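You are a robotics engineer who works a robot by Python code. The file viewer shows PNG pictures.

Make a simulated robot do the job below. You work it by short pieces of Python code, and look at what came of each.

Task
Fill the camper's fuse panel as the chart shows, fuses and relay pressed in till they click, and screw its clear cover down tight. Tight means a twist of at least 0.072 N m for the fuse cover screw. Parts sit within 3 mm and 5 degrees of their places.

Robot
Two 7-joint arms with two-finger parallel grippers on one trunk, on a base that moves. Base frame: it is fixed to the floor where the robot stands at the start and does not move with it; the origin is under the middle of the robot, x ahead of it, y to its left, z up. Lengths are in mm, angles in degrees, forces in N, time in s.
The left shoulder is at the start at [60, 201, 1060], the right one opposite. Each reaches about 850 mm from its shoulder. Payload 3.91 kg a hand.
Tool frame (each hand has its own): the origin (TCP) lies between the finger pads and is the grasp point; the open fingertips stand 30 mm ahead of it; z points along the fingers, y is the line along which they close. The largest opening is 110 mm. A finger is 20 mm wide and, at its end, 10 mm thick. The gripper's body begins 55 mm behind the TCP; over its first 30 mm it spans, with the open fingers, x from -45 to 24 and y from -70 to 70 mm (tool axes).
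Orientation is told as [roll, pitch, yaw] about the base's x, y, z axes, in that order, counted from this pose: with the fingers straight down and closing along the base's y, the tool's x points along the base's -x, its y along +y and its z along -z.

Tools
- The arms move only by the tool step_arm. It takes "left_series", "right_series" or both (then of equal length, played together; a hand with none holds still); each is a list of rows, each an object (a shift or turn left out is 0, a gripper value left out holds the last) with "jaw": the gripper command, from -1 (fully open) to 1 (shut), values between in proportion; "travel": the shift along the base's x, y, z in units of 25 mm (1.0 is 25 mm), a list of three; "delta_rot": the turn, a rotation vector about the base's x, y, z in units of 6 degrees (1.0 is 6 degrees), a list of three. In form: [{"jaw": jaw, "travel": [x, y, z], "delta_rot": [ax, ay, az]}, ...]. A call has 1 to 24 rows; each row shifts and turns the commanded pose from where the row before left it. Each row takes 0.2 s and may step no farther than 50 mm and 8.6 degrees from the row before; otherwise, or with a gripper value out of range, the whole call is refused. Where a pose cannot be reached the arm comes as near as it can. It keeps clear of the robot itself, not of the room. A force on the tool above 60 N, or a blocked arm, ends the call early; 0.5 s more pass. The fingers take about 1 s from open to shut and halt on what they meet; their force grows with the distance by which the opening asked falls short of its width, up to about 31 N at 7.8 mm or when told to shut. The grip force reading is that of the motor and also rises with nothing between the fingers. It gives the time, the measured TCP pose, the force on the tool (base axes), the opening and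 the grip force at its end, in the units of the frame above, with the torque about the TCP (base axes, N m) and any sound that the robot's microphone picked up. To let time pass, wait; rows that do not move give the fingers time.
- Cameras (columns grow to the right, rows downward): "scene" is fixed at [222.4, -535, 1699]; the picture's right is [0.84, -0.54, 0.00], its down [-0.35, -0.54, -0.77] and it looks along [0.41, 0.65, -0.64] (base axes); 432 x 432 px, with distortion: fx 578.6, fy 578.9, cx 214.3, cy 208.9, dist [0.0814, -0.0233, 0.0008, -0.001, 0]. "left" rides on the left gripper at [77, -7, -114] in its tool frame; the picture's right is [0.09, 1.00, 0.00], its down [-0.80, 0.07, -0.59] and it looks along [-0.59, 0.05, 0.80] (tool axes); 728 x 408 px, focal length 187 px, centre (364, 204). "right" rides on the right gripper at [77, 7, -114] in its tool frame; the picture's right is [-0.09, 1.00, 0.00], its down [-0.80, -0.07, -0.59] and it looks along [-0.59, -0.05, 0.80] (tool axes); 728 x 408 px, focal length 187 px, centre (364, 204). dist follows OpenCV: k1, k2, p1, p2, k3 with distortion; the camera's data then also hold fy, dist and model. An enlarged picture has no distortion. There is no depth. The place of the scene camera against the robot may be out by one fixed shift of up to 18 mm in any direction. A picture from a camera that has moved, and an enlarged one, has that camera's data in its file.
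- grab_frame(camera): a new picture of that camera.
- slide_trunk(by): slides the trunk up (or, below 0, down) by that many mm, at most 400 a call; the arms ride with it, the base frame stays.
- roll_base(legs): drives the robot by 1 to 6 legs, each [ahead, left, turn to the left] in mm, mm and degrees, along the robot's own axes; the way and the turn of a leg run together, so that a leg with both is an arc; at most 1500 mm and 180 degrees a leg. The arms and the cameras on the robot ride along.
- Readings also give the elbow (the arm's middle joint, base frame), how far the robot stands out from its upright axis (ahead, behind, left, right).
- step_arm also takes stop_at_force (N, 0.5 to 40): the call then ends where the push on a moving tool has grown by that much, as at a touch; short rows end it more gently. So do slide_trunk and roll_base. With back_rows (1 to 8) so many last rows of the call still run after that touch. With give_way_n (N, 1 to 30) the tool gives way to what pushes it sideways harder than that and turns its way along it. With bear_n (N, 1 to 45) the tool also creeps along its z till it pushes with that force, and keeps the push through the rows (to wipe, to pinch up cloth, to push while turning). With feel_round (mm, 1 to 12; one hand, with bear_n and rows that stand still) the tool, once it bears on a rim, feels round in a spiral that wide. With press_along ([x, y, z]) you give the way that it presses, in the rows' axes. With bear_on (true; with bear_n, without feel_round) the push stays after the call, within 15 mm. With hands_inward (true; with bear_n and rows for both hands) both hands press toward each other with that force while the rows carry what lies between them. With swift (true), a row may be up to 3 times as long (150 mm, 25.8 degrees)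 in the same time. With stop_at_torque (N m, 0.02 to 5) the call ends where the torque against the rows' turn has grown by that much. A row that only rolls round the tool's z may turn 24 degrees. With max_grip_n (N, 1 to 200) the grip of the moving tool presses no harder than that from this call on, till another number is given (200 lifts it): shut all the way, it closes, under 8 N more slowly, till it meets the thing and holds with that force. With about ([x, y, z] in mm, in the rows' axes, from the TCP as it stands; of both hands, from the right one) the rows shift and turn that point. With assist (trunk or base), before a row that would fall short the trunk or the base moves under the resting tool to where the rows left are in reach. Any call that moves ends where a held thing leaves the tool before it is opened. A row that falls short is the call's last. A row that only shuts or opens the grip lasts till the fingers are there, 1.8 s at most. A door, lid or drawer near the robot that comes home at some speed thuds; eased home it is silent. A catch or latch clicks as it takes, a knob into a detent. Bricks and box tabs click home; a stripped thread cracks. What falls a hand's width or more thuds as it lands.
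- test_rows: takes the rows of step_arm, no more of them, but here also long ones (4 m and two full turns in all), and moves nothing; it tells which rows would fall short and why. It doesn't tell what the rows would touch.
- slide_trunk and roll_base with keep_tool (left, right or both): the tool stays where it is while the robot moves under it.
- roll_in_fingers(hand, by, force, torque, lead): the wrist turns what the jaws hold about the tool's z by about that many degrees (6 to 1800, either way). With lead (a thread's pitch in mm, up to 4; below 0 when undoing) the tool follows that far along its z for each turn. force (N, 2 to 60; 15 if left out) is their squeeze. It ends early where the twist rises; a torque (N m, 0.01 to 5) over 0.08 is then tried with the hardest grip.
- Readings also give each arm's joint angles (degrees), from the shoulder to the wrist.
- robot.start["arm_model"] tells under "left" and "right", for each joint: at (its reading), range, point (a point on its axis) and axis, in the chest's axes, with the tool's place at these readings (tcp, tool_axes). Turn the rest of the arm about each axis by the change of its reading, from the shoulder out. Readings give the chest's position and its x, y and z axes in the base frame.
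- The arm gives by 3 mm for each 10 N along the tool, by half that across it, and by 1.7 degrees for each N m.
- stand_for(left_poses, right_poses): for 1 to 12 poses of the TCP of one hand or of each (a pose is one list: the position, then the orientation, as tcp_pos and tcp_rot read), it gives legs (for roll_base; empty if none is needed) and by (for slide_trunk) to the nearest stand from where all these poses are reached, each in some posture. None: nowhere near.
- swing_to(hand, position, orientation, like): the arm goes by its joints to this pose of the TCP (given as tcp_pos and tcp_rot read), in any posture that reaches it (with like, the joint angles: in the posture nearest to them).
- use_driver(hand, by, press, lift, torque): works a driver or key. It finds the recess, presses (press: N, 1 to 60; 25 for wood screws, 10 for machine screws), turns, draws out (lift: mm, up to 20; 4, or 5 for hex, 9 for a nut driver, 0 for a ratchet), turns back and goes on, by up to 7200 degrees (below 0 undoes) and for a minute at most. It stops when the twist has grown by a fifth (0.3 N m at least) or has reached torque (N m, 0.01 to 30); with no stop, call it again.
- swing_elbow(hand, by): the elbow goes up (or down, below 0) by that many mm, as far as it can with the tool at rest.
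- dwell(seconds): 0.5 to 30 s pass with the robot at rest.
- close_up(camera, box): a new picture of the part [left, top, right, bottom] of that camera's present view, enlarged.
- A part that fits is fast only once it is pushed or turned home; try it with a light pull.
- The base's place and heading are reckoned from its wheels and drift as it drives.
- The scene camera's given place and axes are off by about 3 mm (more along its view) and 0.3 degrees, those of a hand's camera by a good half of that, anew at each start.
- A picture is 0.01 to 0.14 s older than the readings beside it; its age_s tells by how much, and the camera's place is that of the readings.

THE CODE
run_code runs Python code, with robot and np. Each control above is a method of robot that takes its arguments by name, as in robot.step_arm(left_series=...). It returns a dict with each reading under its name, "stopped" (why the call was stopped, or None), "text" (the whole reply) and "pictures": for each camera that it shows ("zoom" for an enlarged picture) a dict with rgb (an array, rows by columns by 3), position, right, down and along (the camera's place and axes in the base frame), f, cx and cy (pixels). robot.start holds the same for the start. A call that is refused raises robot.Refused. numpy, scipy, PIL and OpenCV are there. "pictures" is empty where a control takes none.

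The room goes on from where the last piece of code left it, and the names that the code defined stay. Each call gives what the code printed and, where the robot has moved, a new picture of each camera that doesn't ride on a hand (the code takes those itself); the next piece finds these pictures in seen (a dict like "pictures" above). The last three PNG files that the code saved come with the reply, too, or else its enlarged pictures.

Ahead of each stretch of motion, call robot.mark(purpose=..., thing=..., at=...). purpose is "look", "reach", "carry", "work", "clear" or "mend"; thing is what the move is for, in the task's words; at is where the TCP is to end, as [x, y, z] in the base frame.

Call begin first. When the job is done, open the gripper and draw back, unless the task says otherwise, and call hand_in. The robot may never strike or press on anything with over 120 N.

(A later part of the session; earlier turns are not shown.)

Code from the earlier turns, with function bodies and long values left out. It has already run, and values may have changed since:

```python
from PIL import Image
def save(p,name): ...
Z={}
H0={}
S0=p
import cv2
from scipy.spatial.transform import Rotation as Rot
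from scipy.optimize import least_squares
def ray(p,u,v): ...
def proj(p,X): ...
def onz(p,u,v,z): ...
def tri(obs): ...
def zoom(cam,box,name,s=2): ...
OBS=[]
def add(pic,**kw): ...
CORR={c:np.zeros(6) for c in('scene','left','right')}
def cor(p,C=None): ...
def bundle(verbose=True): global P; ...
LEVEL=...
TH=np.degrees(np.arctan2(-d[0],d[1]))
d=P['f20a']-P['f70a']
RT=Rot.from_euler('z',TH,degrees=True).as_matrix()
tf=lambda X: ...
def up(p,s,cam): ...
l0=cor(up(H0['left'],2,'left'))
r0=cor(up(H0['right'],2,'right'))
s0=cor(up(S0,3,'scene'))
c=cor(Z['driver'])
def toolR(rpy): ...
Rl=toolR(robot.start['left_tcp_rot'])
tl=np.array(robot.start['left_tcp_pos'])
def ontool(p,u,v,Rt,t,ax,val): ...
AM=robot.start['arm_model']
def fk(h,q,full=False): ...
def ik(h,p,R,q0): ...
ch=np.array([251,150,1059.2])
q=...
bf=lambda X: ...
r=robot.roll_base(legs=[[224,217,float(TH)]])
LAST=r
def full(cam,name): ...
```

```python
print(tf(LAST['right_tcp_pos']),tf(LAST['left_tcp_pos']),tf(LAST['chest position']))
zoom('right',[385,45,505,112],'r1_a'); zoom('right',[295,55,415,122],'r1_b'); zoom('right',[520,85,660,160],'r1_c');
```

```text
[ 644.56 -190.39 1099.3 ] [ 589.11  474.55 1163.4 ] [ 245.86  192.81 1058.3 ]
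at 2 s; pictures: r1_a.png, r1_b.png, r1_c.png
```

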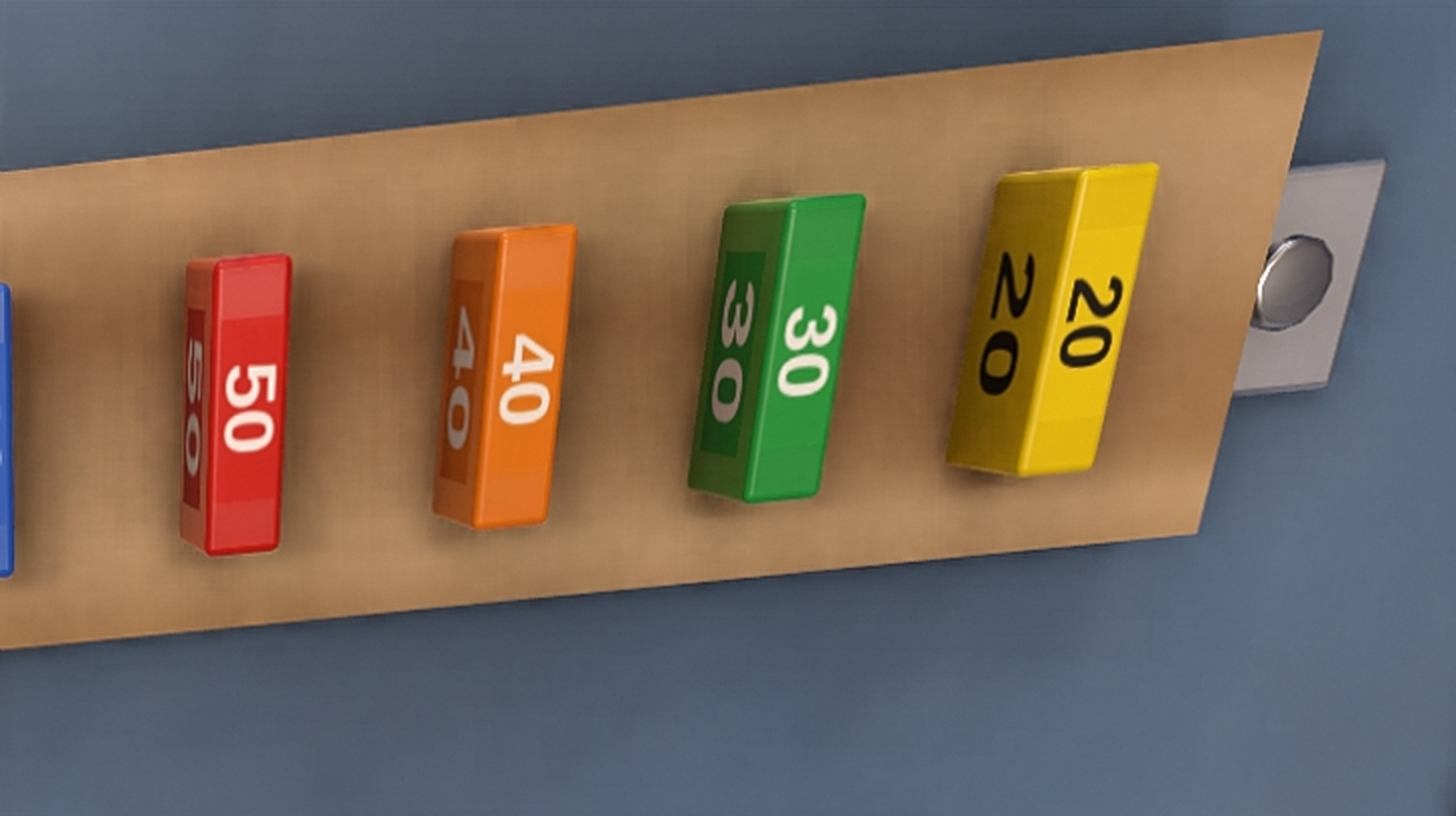

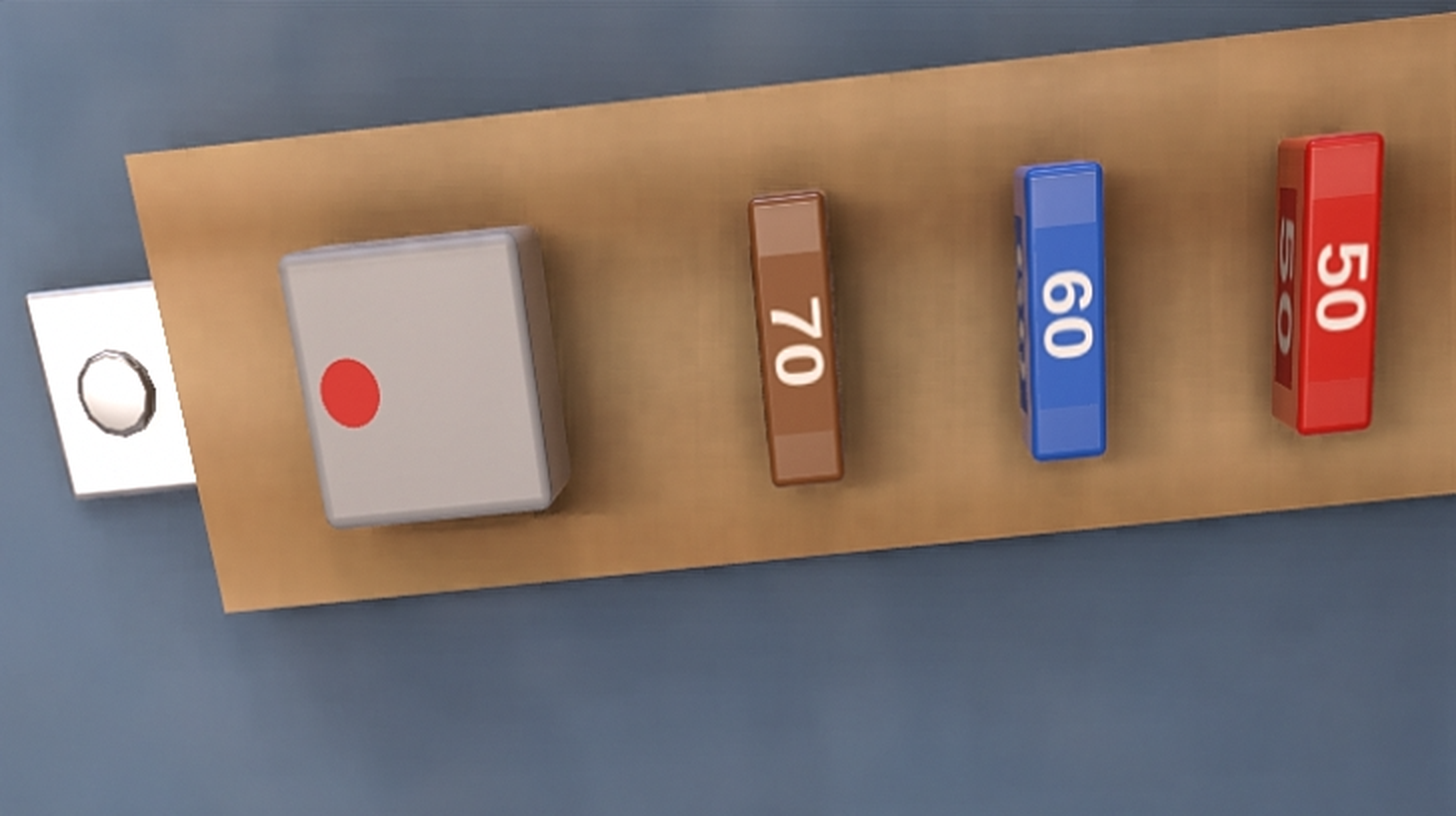

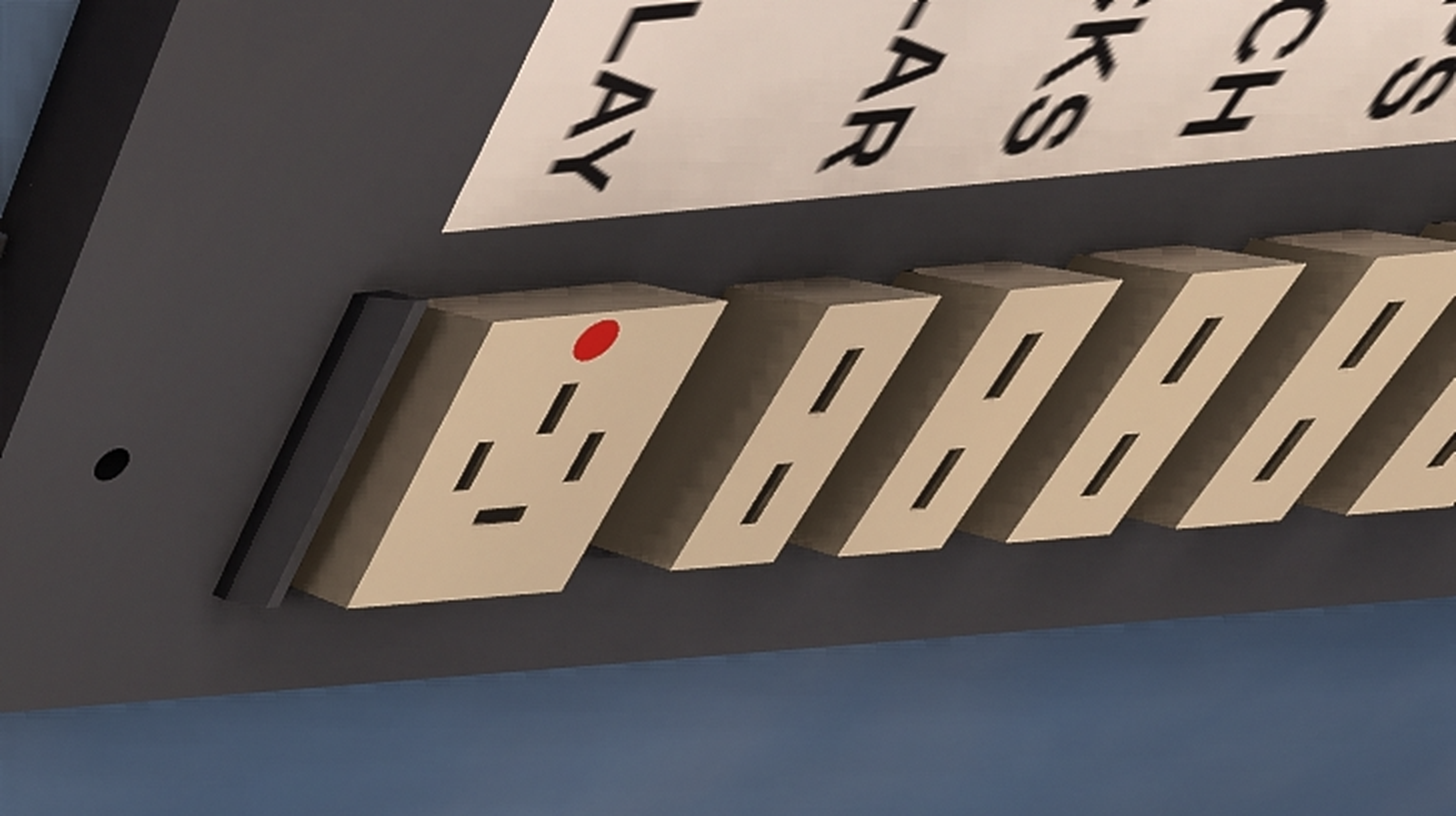

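```python
zoom('left',[175,95,335,180],'l1_a'); zoom('left',[0,50,135,120],'l1_b'); zoom('right',[385,120,485,175],'r1_d');
```

```text
at 2 s; pictures: l1_a.png, l1_b.png, r1_d.png
```

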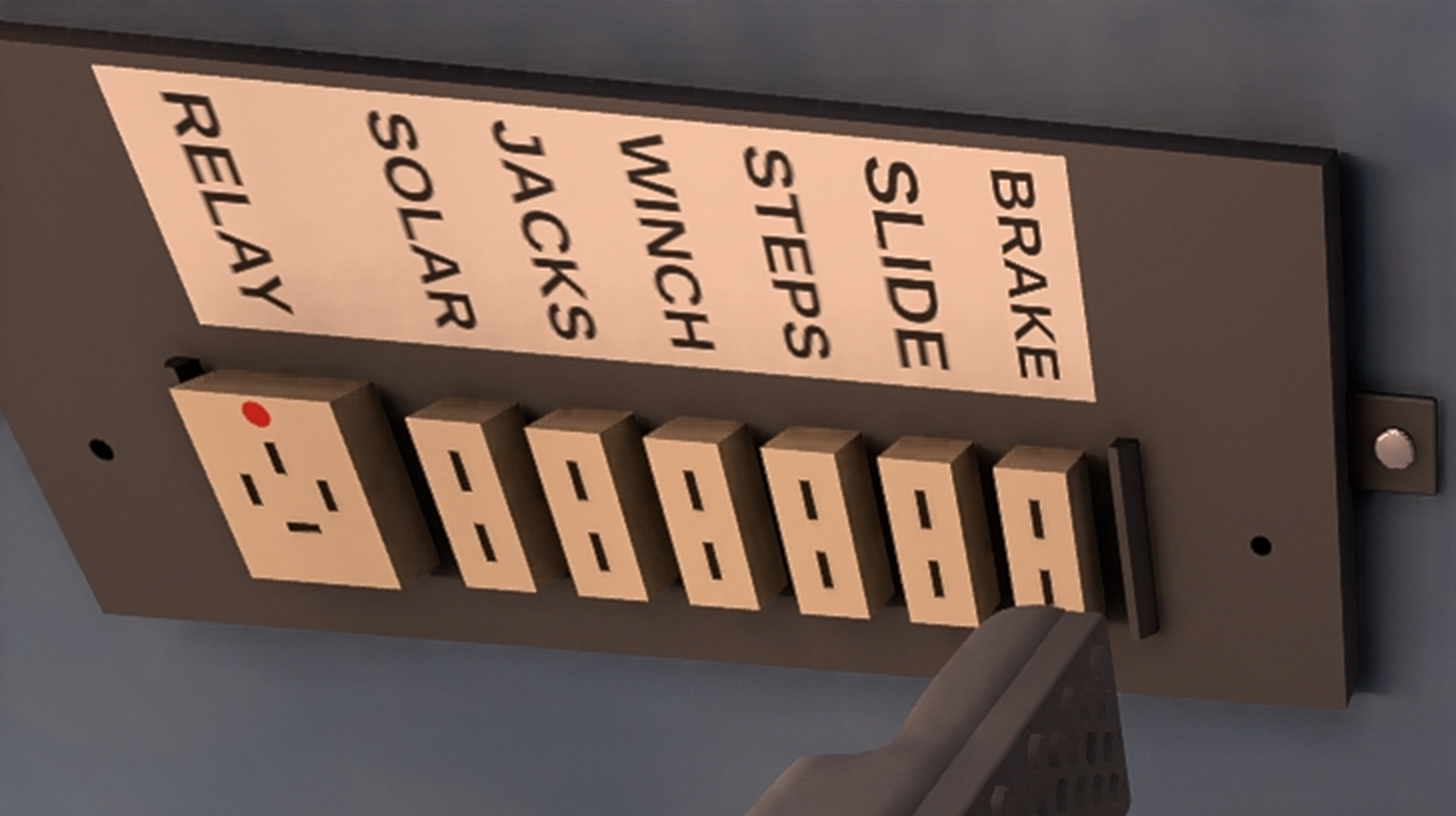

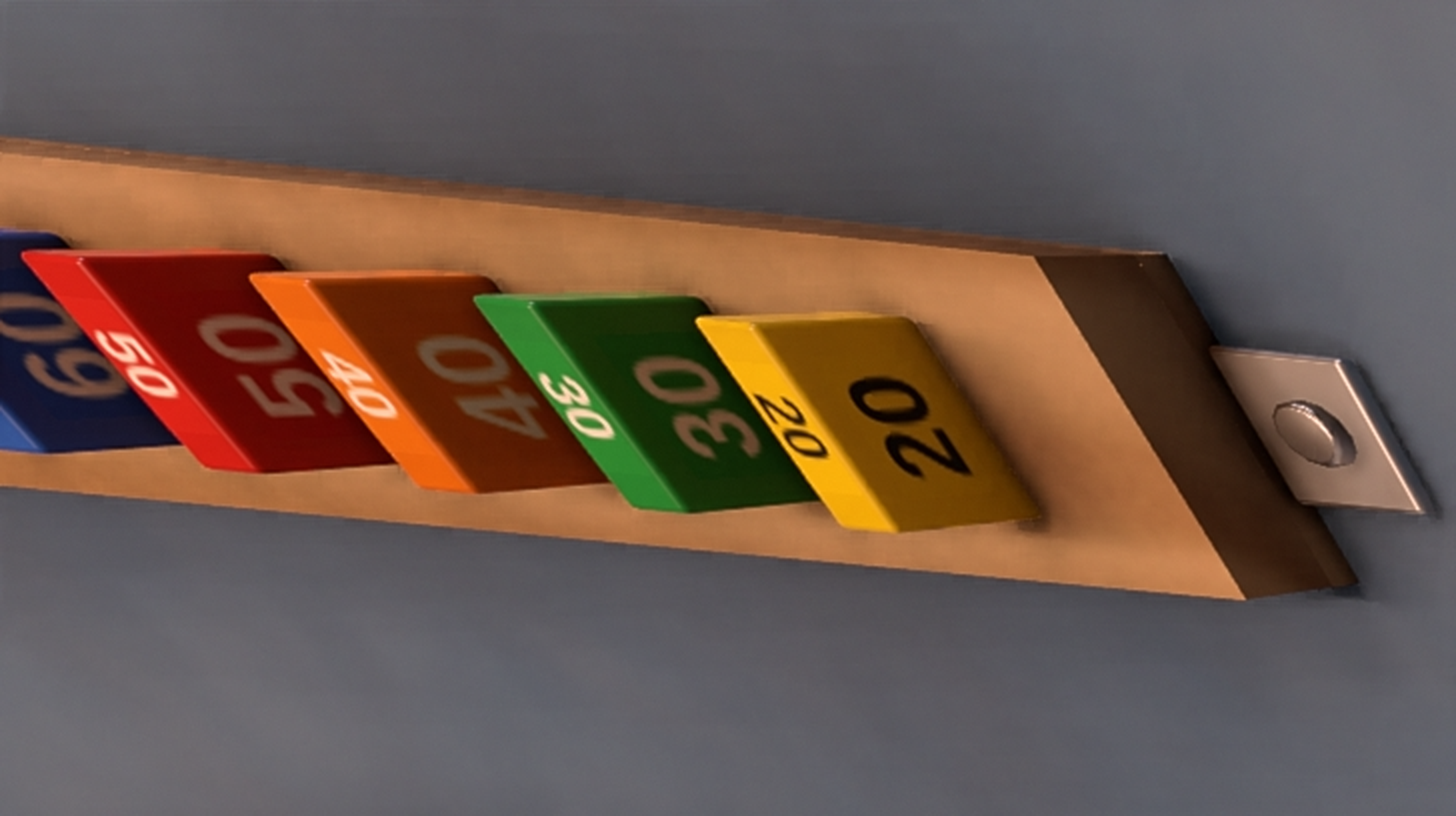

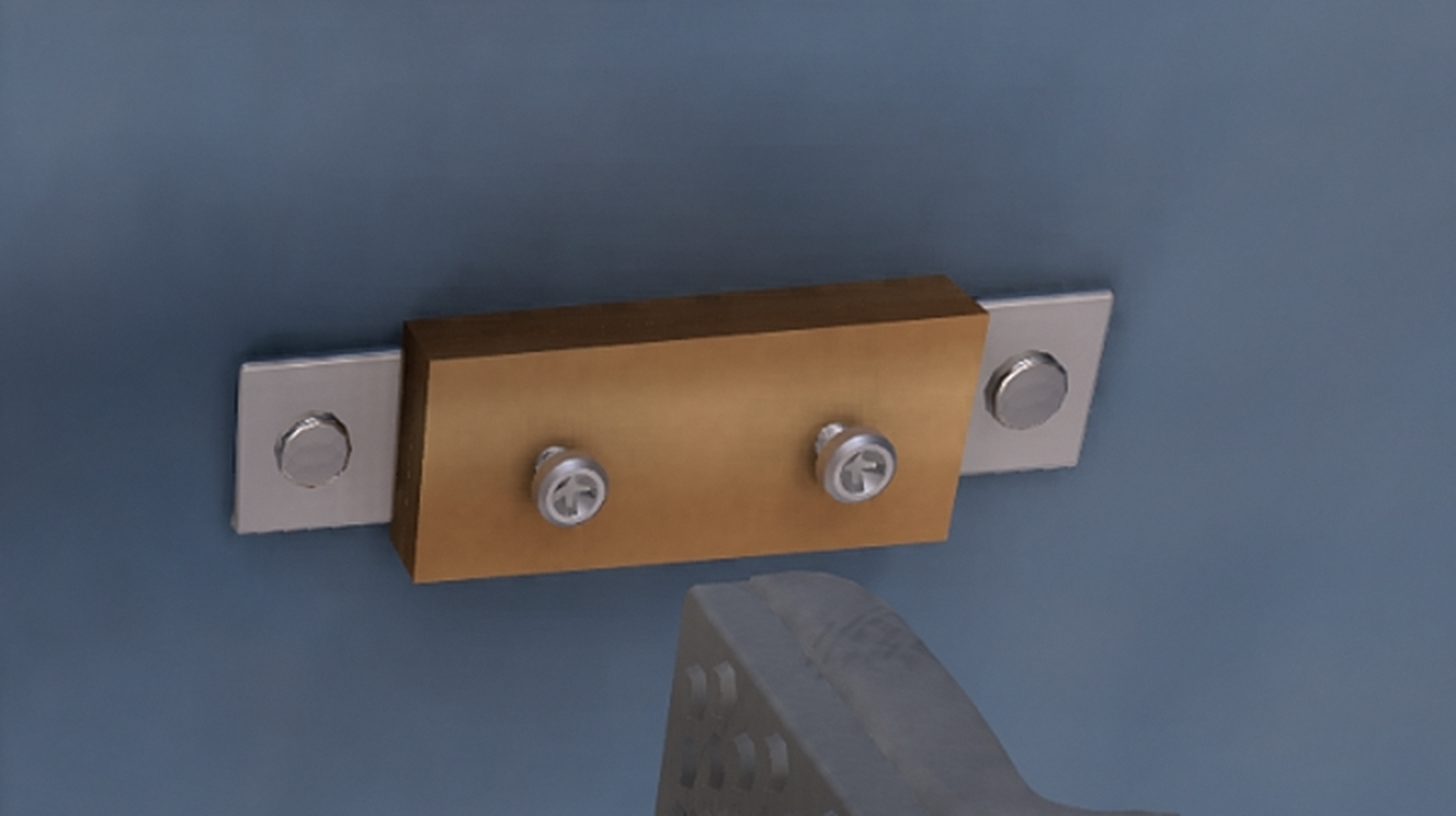

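```python
E0={n for n in Z if not n.startswith(('l1','r1'))}
OBS=[o for o in OBS if not (o[1][0]=='f' or o[1] in('ra','rb','rc','rd','cvA','bolt') or o[1].startswith('ct'))]
add('r1_a',rackA=(1323,30),rackB=(1197,533))
add('r1_b',rackC=(125,156),rackD=(225,613),rdot=(350,393))
add('r1_c',holeB=(112,464),labelB=(442,233),reddot=(596,340),s6a=(836,381),s6b=(766,493),s5a=(1013,366),s5b=(938,479),s4a=(1192,351),s4b=(1111,465),s3a=(1372,335),s3b=(1284,450),q1=(557,408),q2=(474,466),q3=(584,457),q4=(499,515),
    qa=(493,322),qb=(727,300),qc=(563,591),qd=(347,608))
add('l1_a',labelA=(91,65),labelB=(201,324),labelC=(1096,402),holeB=(101,449),holeA=(1261,546),reddot=(256,414),q1=(275,458),q2=(251,490),q3=(328,496),q4=(304,527),qa=(170,389),qb=(330,402),qc=(402,589),qd=(253,577),
    s6a=(460,471),s6b=(485,543),s5a=(577,480),s5b=(599,552),s4a=(693,490),s4b=(712,561),s3a=(808,499),s3b=(825,570),s2a=(923,509),s2b=(936,579),s1a=(1036,518),corner2=(104,613))
add('l1_b',rackA=(1032,256),rackB=(1245,600),rackAbot=(1168,254))
add('r1_d',blkB=(429,361),blkA=(989,314),blkC=(414,583),blkD=(947,540),scA=(862,470),scB=(573,494))
add('screws',blkD=(311,172))
add('l_rack',rackC=(95,366))
add('s_p2',q1=(302,272),q2=(368,274),q3=(306,227),q4=(374,229),qa=(304,357),qb=(177,264),qc=(371,149),qd=(498,239))
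OBS=[o for o in OBS if not (o[0]=='r_rack' and o[1]=='blkA')]
DR=np.zeros(3); PE={}
def pkey(p): return (p['cam'],)+tuple(np.round(p['position'],0))
def cor2(n,C=None,D=None,E=None):
    p=Z[n]; C=CORR if C is None else C; D=DR if D is None else D; E=PE if E is None else E
    q=cor(p,{p['cam']:C[p['cam']]+E.get(pkey(p),0)})
    if n in E0 or p['cam']=='scene':
        Rz=Rot.from_euler('z',D[2],degrees=True).as_matrix(); c=np.array([200,235,0.])
        q['position']=Rz@(q['position']-c)+c+[D[0],D[1],0]
        for k in('right','down','along'): q[k]=Rz@q[k]
    return q
def bundle2(verbose=True):
    global P,DR,PE
    names=sorted({o[1] for o in OBS})
    names=[n for n in names if len({pkey(Z[o[0]]) for o in OBS if o[1]==n})>1]
    X0=np.array([tri([(cor2(o[0]),o[2],o[3]) for o in OBS if o[1]==n])[0] for n in names])
    ob=[o for o in OBS if o[1] in names]; pics=sorted({o[0] for o in ob})
    keys=sorted({pkey(Z[p]) for p in pics if Z[p]['cam']!='scene'}); nk=len(keys)
    idx={pn:(np.array([names.index(o[1]) for o in ob if o[0]==pn]),np.array([o[2:] for o in ob if o[0]==pn],float)) for pn in pics}
    def un(x): return {c:x[6*i:6*i+6] for i,c in enumerate(('scene','left','right'))},x[18:21],dict(zip(keys,x[21:21+6*nk].reshape(-1,6))),x[21+6*nk:].reshape(-1,3)
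    def res(x):
        C,D,E,X=un(x); r=[]
        for pn in pics:
            i,uv=idx[pn]; r.append(((proj(cor2(pn,C,D,E),X[i])-uv)/1.0).ravel())
        r.append(C['scene']/np.array([10,10,10,.3,.3,.3])); r.append(D/[10,10,1])
        for c in('left','right'): r.append(C[c]/np.array([1.5,1.5,2,.17,.17,.17]))
        for k in keys: r.append(E[k]/np.array([.4,.4,.4,.08,.08,.08]))
        for g in LEVEL:
            z=np.array([X[names.index(n),2] for n in g if n in names]); r.append((z-z.mean())/.1)
        return np.concatenate(r)
    s=least_squares(res,np.concatenate([CORR[c] for c in('scene','left','right')]+[DR,np.zeros(6*nk),X0.ravel()]),loss='soft_l1',f_scale=2)
    C,DR,PE,X=un(s.x); CORR.update(C); P=dict(zip(names,X))
    print('rms',np.sqrt(np.mean(s.fun**2)),np.abs(s.fun).max(),CORR,DR)
    for k in PE: print(k[0],np.array(k[1:]),PE[k])
    d=P['holeA']-P['holeB']; print('yaw',np.degrees(np.arctan2(-d[0],d[1])),np.linalg.norm(d))
    d=P['rackA']-P['rackC']+P['rackB']-P['rackD']; print('rack yaw',np.degrees(np.arctan2(-d[0],d[1])),np.linalg.norm(d)/2)
    if verbose: print('; '.join('%s %s'%(n,tf(P[n])) for n in names))
LEVEL=[['cornerbot','corner2bot','rackAbot'],['corner','corner2','holeA','holeB'],['s%d%s'%(i,a) for i in range(1,7) for a in 'ab'],['rackA','rackB','rackC','rackD'],['blkA','blkB','blkC','blkD']]
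bundle2()
```

```text
rms 0.5216194458752659 2.7438136228078065 {'scene': array([ 7.02,  3.07,  7.9 ,  0.05, -0.03,  0.01]), 'left': array([ 0.1 ,  0.06, -0.27, -0.1 ,  0.12,  0.21]), 'right': array([-0.12, -0.08, -0.11, -0.14,  0.09, -0.01])} [-1.85 -0.72  0.16]
left [ 268.  273. 1279.] [-0.    0.06 -0.2  -0.03 -0.02  0.02]
left [ 411.  558. 1280.] [ 0.01 -0.06  0.19  0.01  0.04  0.02]
right [ 321. -380. 1213.] [ 0.01  0.36 -0.41 -0.06  0.09  0.06]
right [ 593.  -70. 1215.] [-0.02 -0.37  0.41  0.03 -0.06 -0.07]
yaw 11.34688188193824 272.31380001606703
Traceback (most recent call last):
  File "code13", line 53, in <module>
    bundle2()
    ~~~~~~~^^
  File "code13", line 50, in bundle2
    d=P['rackA']-P['rackC']+P['rackB']-P['rackD']; print('rack yaw',np.degrees(np.arctan2(-d[0],d[1])),np.linalg.norm(d)/2)
                                       ~^^^^^^^^^
KeyError: 'rackD'
at 2 s; pictures: none, as the robot has not moved
```

```python
TH=11.35; RT=Rot.from_euler('z',TH,degrees=True).as_matrix()
print('; '.join('%s %s'%(n,tf(P[n])) for n in P))
print('rackD',tf(onz(cor2('r1_b'),225,613,P['rackA'][2])))
def T(n):
    q=cor2(n)
    for k in('position','right','down','along'): q[k]=RT.T@q[k]
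    return q
def boxsegs(c,s,R=np.eye(3)):
    V=np.array([[i,j,k] for i in(-.5,.5) for j in(-.5,.5) for k in(-.5,.5)])*s
    return [(R@V[i]+c,R@V[j]+c) for i in range(8) for j in range(i+1,8) if bin(i^j).count('1')==1]
def overlay(n,segs,pts=(),out=None,q=None):
    q=T(n) if q is None else q; im=np.ascontiguousarray(Z[n]['rgb'].copy())
    for a,b in segs:
        A,B=proj(q,a),proj(q,b); cv2.line(im,tuple(int(x*16) for x in A),tuple(int(x*16) for x in B),(0,255,255),1,cv2.LINE_AA,4)
    for a in pts:
        cv2.drawMarker(im,tuple(int(round(x)) for x in proj(q,a)),(255,0,255),cv2.MARKER_CROSS,14,1)
    Image.fromarray(im).save((out or n)+'.png')
rk=tf(P['rackA']+P['rackB'])/2; print(rk)
segs=[]
for i in range(6): segs+=boxsegs(rk+[0,-30-32*i,10.8],np.array([29.2,8.9,21.6]))
segs+=boxsegs(rk+[0,-235,12.5],np.array([28,28,25]))
overlay('r1_a',segs);overlay('r1_b',segs);overlay('l1_b',segs)
```

```text
blkA [692.55 -31.26 867.74]; blkB [ 692.57 -101.55  867.73]; blkC [ 722.54 -101.29  867.72]; blkD [722.54 -31.2  867.71]; chA [597.92 506.43 856.29]; corner [592.5   78.78 871.95]; corner2 [722.05  78.77 871.97]; corner2bot [722.08  78.94 852.07]; cornerbot [592.49  78.98 852.08]; holeA [679.08 369.94 871.98]; holeB [679.06  97.63 872.03]; labelA [595.09 133.63 872.42]; labelB [647.14 133.75 872.41]; labelC [647.24 333.85 872.12]; q1 [671.08 150.64 888.13]; q2 [679.07 142.27 888.24]; q3 [679.21 159.2  888.12]; q4 [687.47 150.66 888.1 ]; qa [657.15 133.63 888.13]; qb [657.   167.8  887.82]; qc [701.19 167.88 888.12]; qd [701.21 133.7  888.17]; rackA [562.15  -1.61 872.07]; rackAbot [562.19  -1.46 852.01]; rackB [612.14  -1.5  872.08]; rackC [ 562.49 -271.65  872.07]; rdot [ 587.31 -244.67  898.27]; reddot [661.08 150.63 888.4 ]; s1a [670.27 321.78 888.22]; s1b [687.5  321.74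 888.23]; s2a [670.38 295.73 888.18]; s2b [687.47 295.72 888.22]; s3a [670.45 269.69 888.23]; s3b [687.49 269.74 888.2 ]; s4a [670.47 243.75 888.21]; s4b [687.52 243.79 888.26]; s5a [670.47 217.69 888.2 ]; s5b [687.52 217.76 888.25]; s6a [670.5  191.68 888.19]; s6b [687.54 191.63 888.22]; scA [707.66 -48.02 877.92]; scB [707.67 -84.3  878.09]
rackD [ 612.43 -271.69  872.07]
[587.14  -1.55 872.08]
at 2 s; pictures: r1_a.png, r1_b.png, l1_b.png
```

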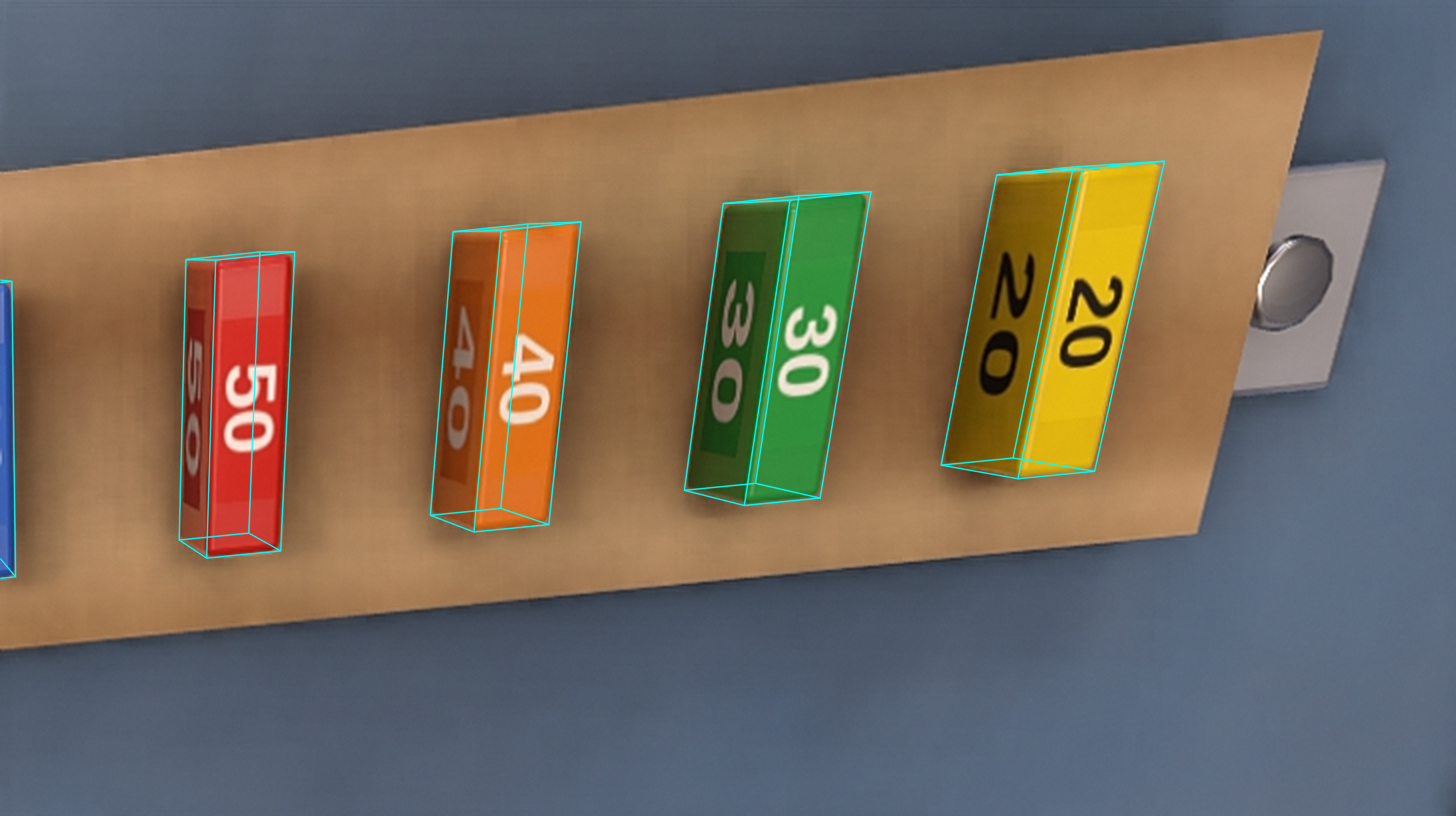

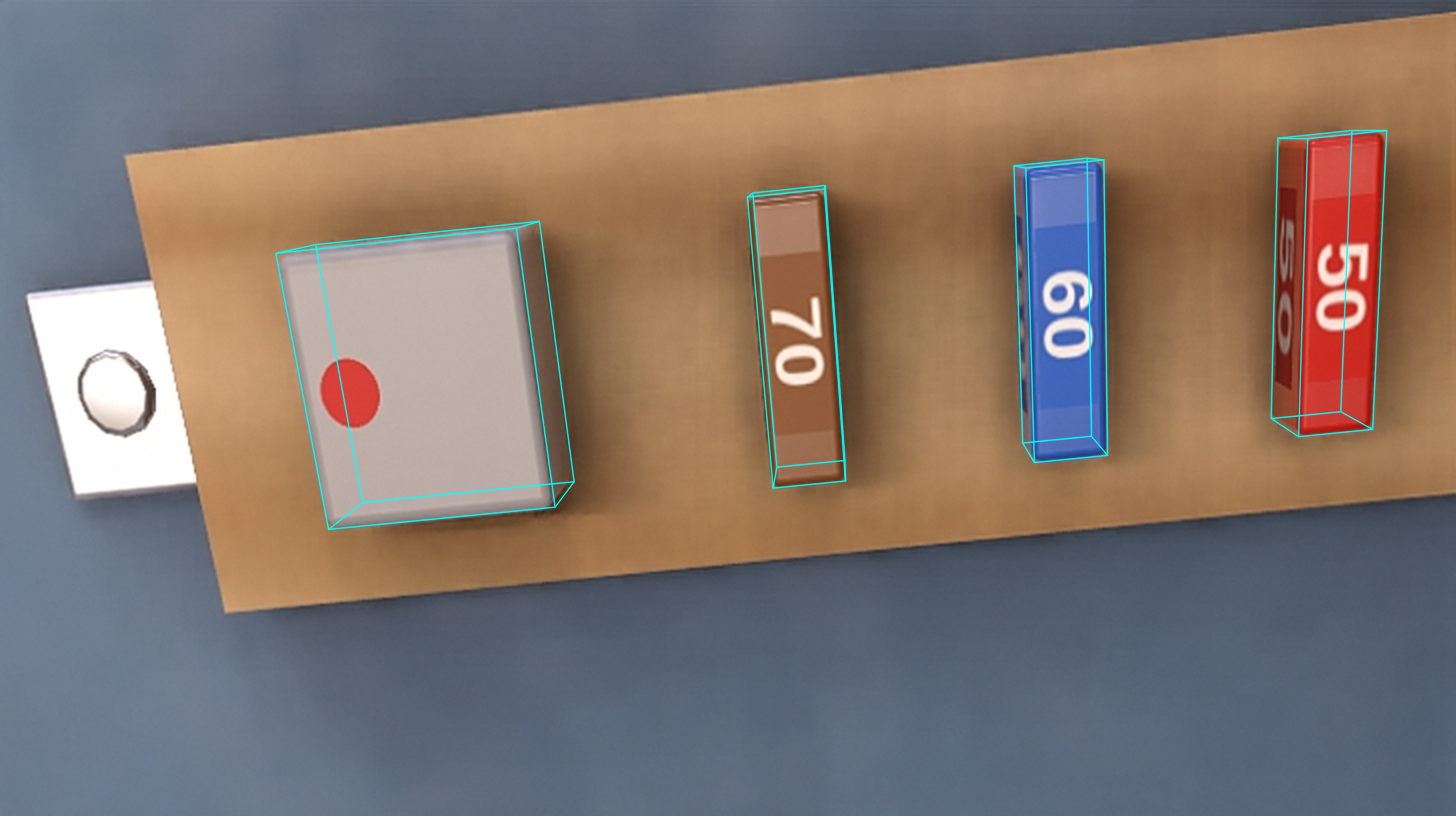

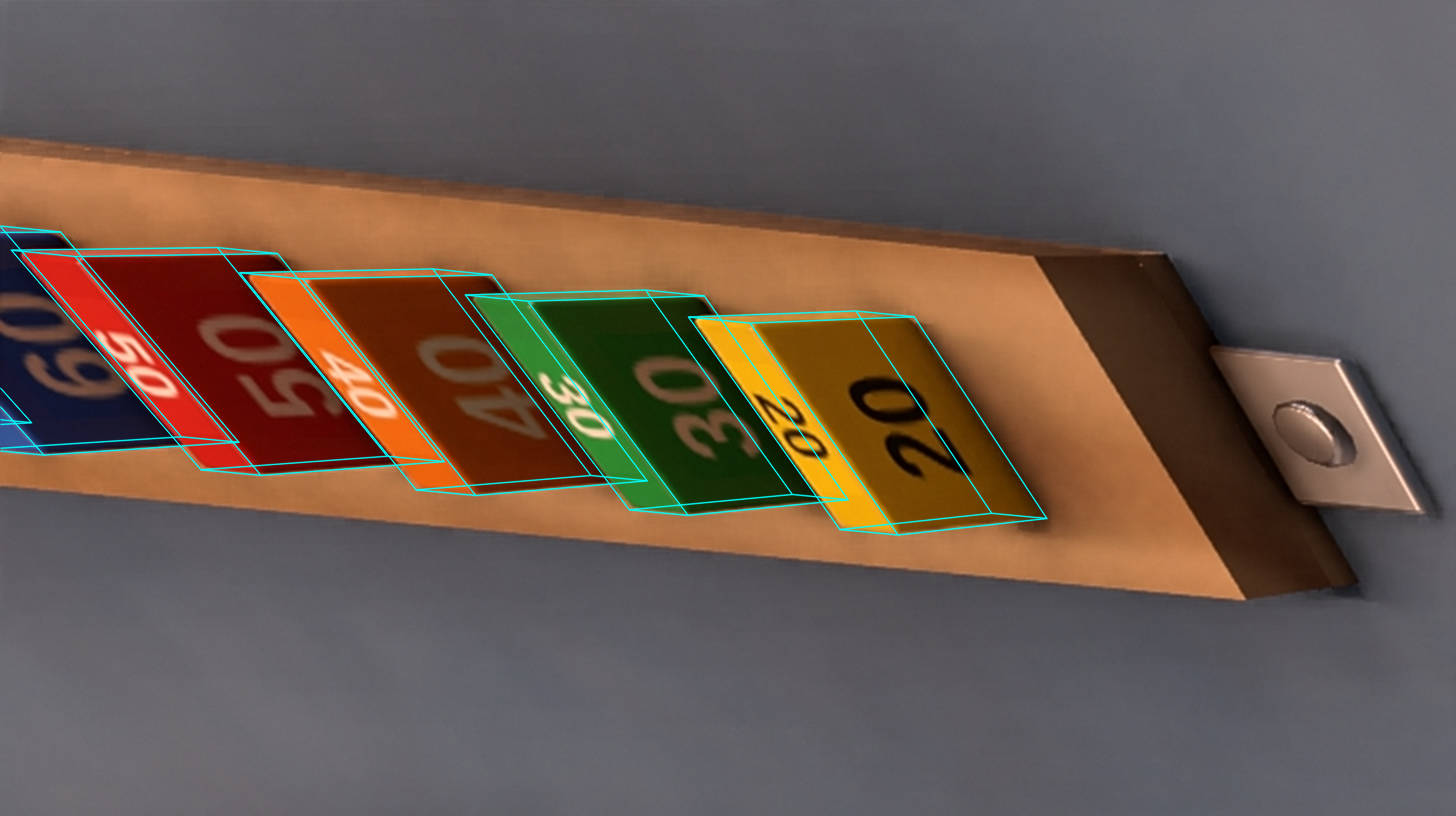

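```python
from scipy.interpolate import CubicSpline, PchipInterpolator
from scipy.spatial.transform import Slerp
from scipy import ndimage as ndi
def pose(h,r=None):
    r=LAST if r is None else r
    return tf(r[h+'_tcp_pos']),RT.T@toolR(r[h+'_tcp_rot'])
def rpy(R): return Rot.from_matrix(R@np.diag([-1,1,-1])).as_euler('xyz',degrees=True)
def jw(w): return float(np.clip(1-w/55,-1,1))
def show(h,r=None):
    r=LAST if r is None else r; p,R=pose(h,r)
    extra={k:v for k,v in r.items() if k not in robot.start and k!='pictures'}
    print('t',r['t'],h,p,rpy(R),'F',tf(r[h+'_wrist_force']),'M',tf(r[h+'_moment']),'w',r[h+'_grip_width'],'g',r[h+'_grasp_force'],'stop',r['stopped'],extra)
def mark(purpose,thing,at): robot.mark(purpose=purpose,thing=thing,at=[round(float(x),1) for x in bf(at)])
def curve(W,rad=25):
    W=[np.array(w,float) for w in W]; out=[W[0]]
    for i in range(1,len(W)-1):
        a,b,c=W[i-1:i+2]; la,lc=np.linalg.norm(b-a),np.linalg.norm(c-b)
        ra=min(rad,la*.5); rc=min(rad*2,lc*.5) if i==1 else min(rad,lc*.5)
        A=b+(a-b)/la*ra; C=b+(c-b)/lc*rc
        for t in np.linspace(0,1,15): out.append((1-t)**2*A+2*t*(1-t)*b+t*t*C)
    out.append(W[-1]); out=np.array(out)
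    s=np.r_[0,np.cumsum(np.linalg.norm(np.diff(out,axis=0),axis=1)+1e-9)]
    return out,s
def plan(h,W,R1=None,w=None,wspan=(0,.7),rspan=(0,1),step=42,n=None,rad=25,start=None,w0=None):
    p0,R0=pose(h) if start is None else start
    R1=R0 if R1 is None else R1
    pts,s=curve([p0]+list(W),rad); Ln=s[-1]
    rv=Rot.from_matrix(R1@R0.T).as_rotvec(); ang=np.degrees(np.linalg.norm(rv))
    if n is None: n=int(max(2,np.ceil(1.5*Ln/step),np.ceil(np.sqrt(Ln)*.6),np.ceil(1.3*ang/8.3/(rspan[1]-rspan[0]))))
    t=np.linspace(0,1,n+1); e=t*t*(3-2*t)
    X=np.stack([np.interp(e*Ln,s,pts[:,k]) for k in range(3)],1)
    tr=np.clip((t-rspan[0])/(rspan[1]-rspan[0]),0,1); er=.5*tr+.5*tr*tr*(3-2*tr)
    rows=[]; w0=LAST[h+'_grip_width'] if w0 is None else w0
    for i in range(n):
        row={'travel':[float(x) for x in bf(X[i+1]-X[i])/25],'delta_rot':[float(x) for x in bf(np.degrees(rv)*(er[i+1]-er[i]))/6]}
        if w is not None:
            f=np.clip((t[i+1]-wspan[0])/(wspan[1]-wspan[0]),0,1)
            if f>0: row['jaw']=jw(w if abs(w-w0)<25 else w0+(w-w0)*f)
        rows.append(row)
    return rows
def run(h,rows,quiet=False,**kw):
    global LAST
    for i in range(0,len(rows),24):
        LAST=robot.step_arm(**{h+'_series':rows[i:i+24]},**kw)
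        if LAST['stopped']: break
    if not quiet or LAST['stopped']: show(h)
    return LAST
FU=lambda i: np.array([587.15+.03*i,-31.55-32*i,872.08])   # bottom centre of the body in the rack
SO=lambda i: np.array([679.0,321.75-26.02*i,888.2])
DOWN=toolR([0,0,0])
tgt=FU(2)+[0,0,62]
mark('reach','40 A fuse',FU(2)+[0,0,36])
rows=plan('right',[tgt+[0,0,50],tgt],DOWN,w=20); print(len(rows),robot.test_rows(right_series=rows)['text'])
run('right',rows); print(tgt); print(LAST['text'])
full('right','r2'); zoom('right',[280,125,440,215],'r2_a');
```

```text
9 every row is in reach
t 5.2 right [588.09 -95.1  934.2 ] [ 0.4  -0.1   0.15] F [-0.29  0.06  0.  ] M [-0.03  0.03  0.  ] w 19.9 g 0.0 stop None {"right joints allow a turn about the tool's z of": [170.0, -190.0]}
[587.21 -95.55 934.08]
t: 5.2
left_tcp_pos: [485.0, 580.0, 1163.6]
left_tcp_rot: [0.0, 0.2, 11.5]
left_wrist_force: [-0.8, -0.4, 0.6]
left_moment: [-0.02, 0.03, -0.01]
left_grip_width: 110.0
left_grasp_force: 0.1
left_joint angles: [2.8, -4.2, 8.5, 97.6, -19.3, 88.7, 6.5]
left_elbow: [172.5, 550.1, 1378.0]
right_tcp_pos: [595.3, 22.5, 934.2]
right_tcp_rot: [0.4, -0.1, 11.5]
right_wrist_force: [-0.3, 0.0, 0.0]
right_moment: [-0.03, 0.02, 0.0]
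right_grip_width: 19.9
right_grasp_force: 0.0
right_joint angles: [8.2, 11.9, -3.4, 124.3, -27.9, 43.1, 8.9]
right_elbow: [392.7, -57.7, 1368.5]
right joints allow a turn about the tool's z of: [170.0, -190.0]
trunk travel left (down, up): [-504.0, 86.0]
robot x, y, heading: [201.2, 235.3, 11.6]
stands out: [392.0, 287.0, 380.0, 389.0]
chest position: [203.3, 236.8, 1058.3]
chest axes: [[0.9799, 0.1993, -0.0011], [-0.1993, 0.9799, 0.0], [0.0011, 0.0002, 1.0]]
at 5 s; pictures: scene, r2.png, r2_a.png
```

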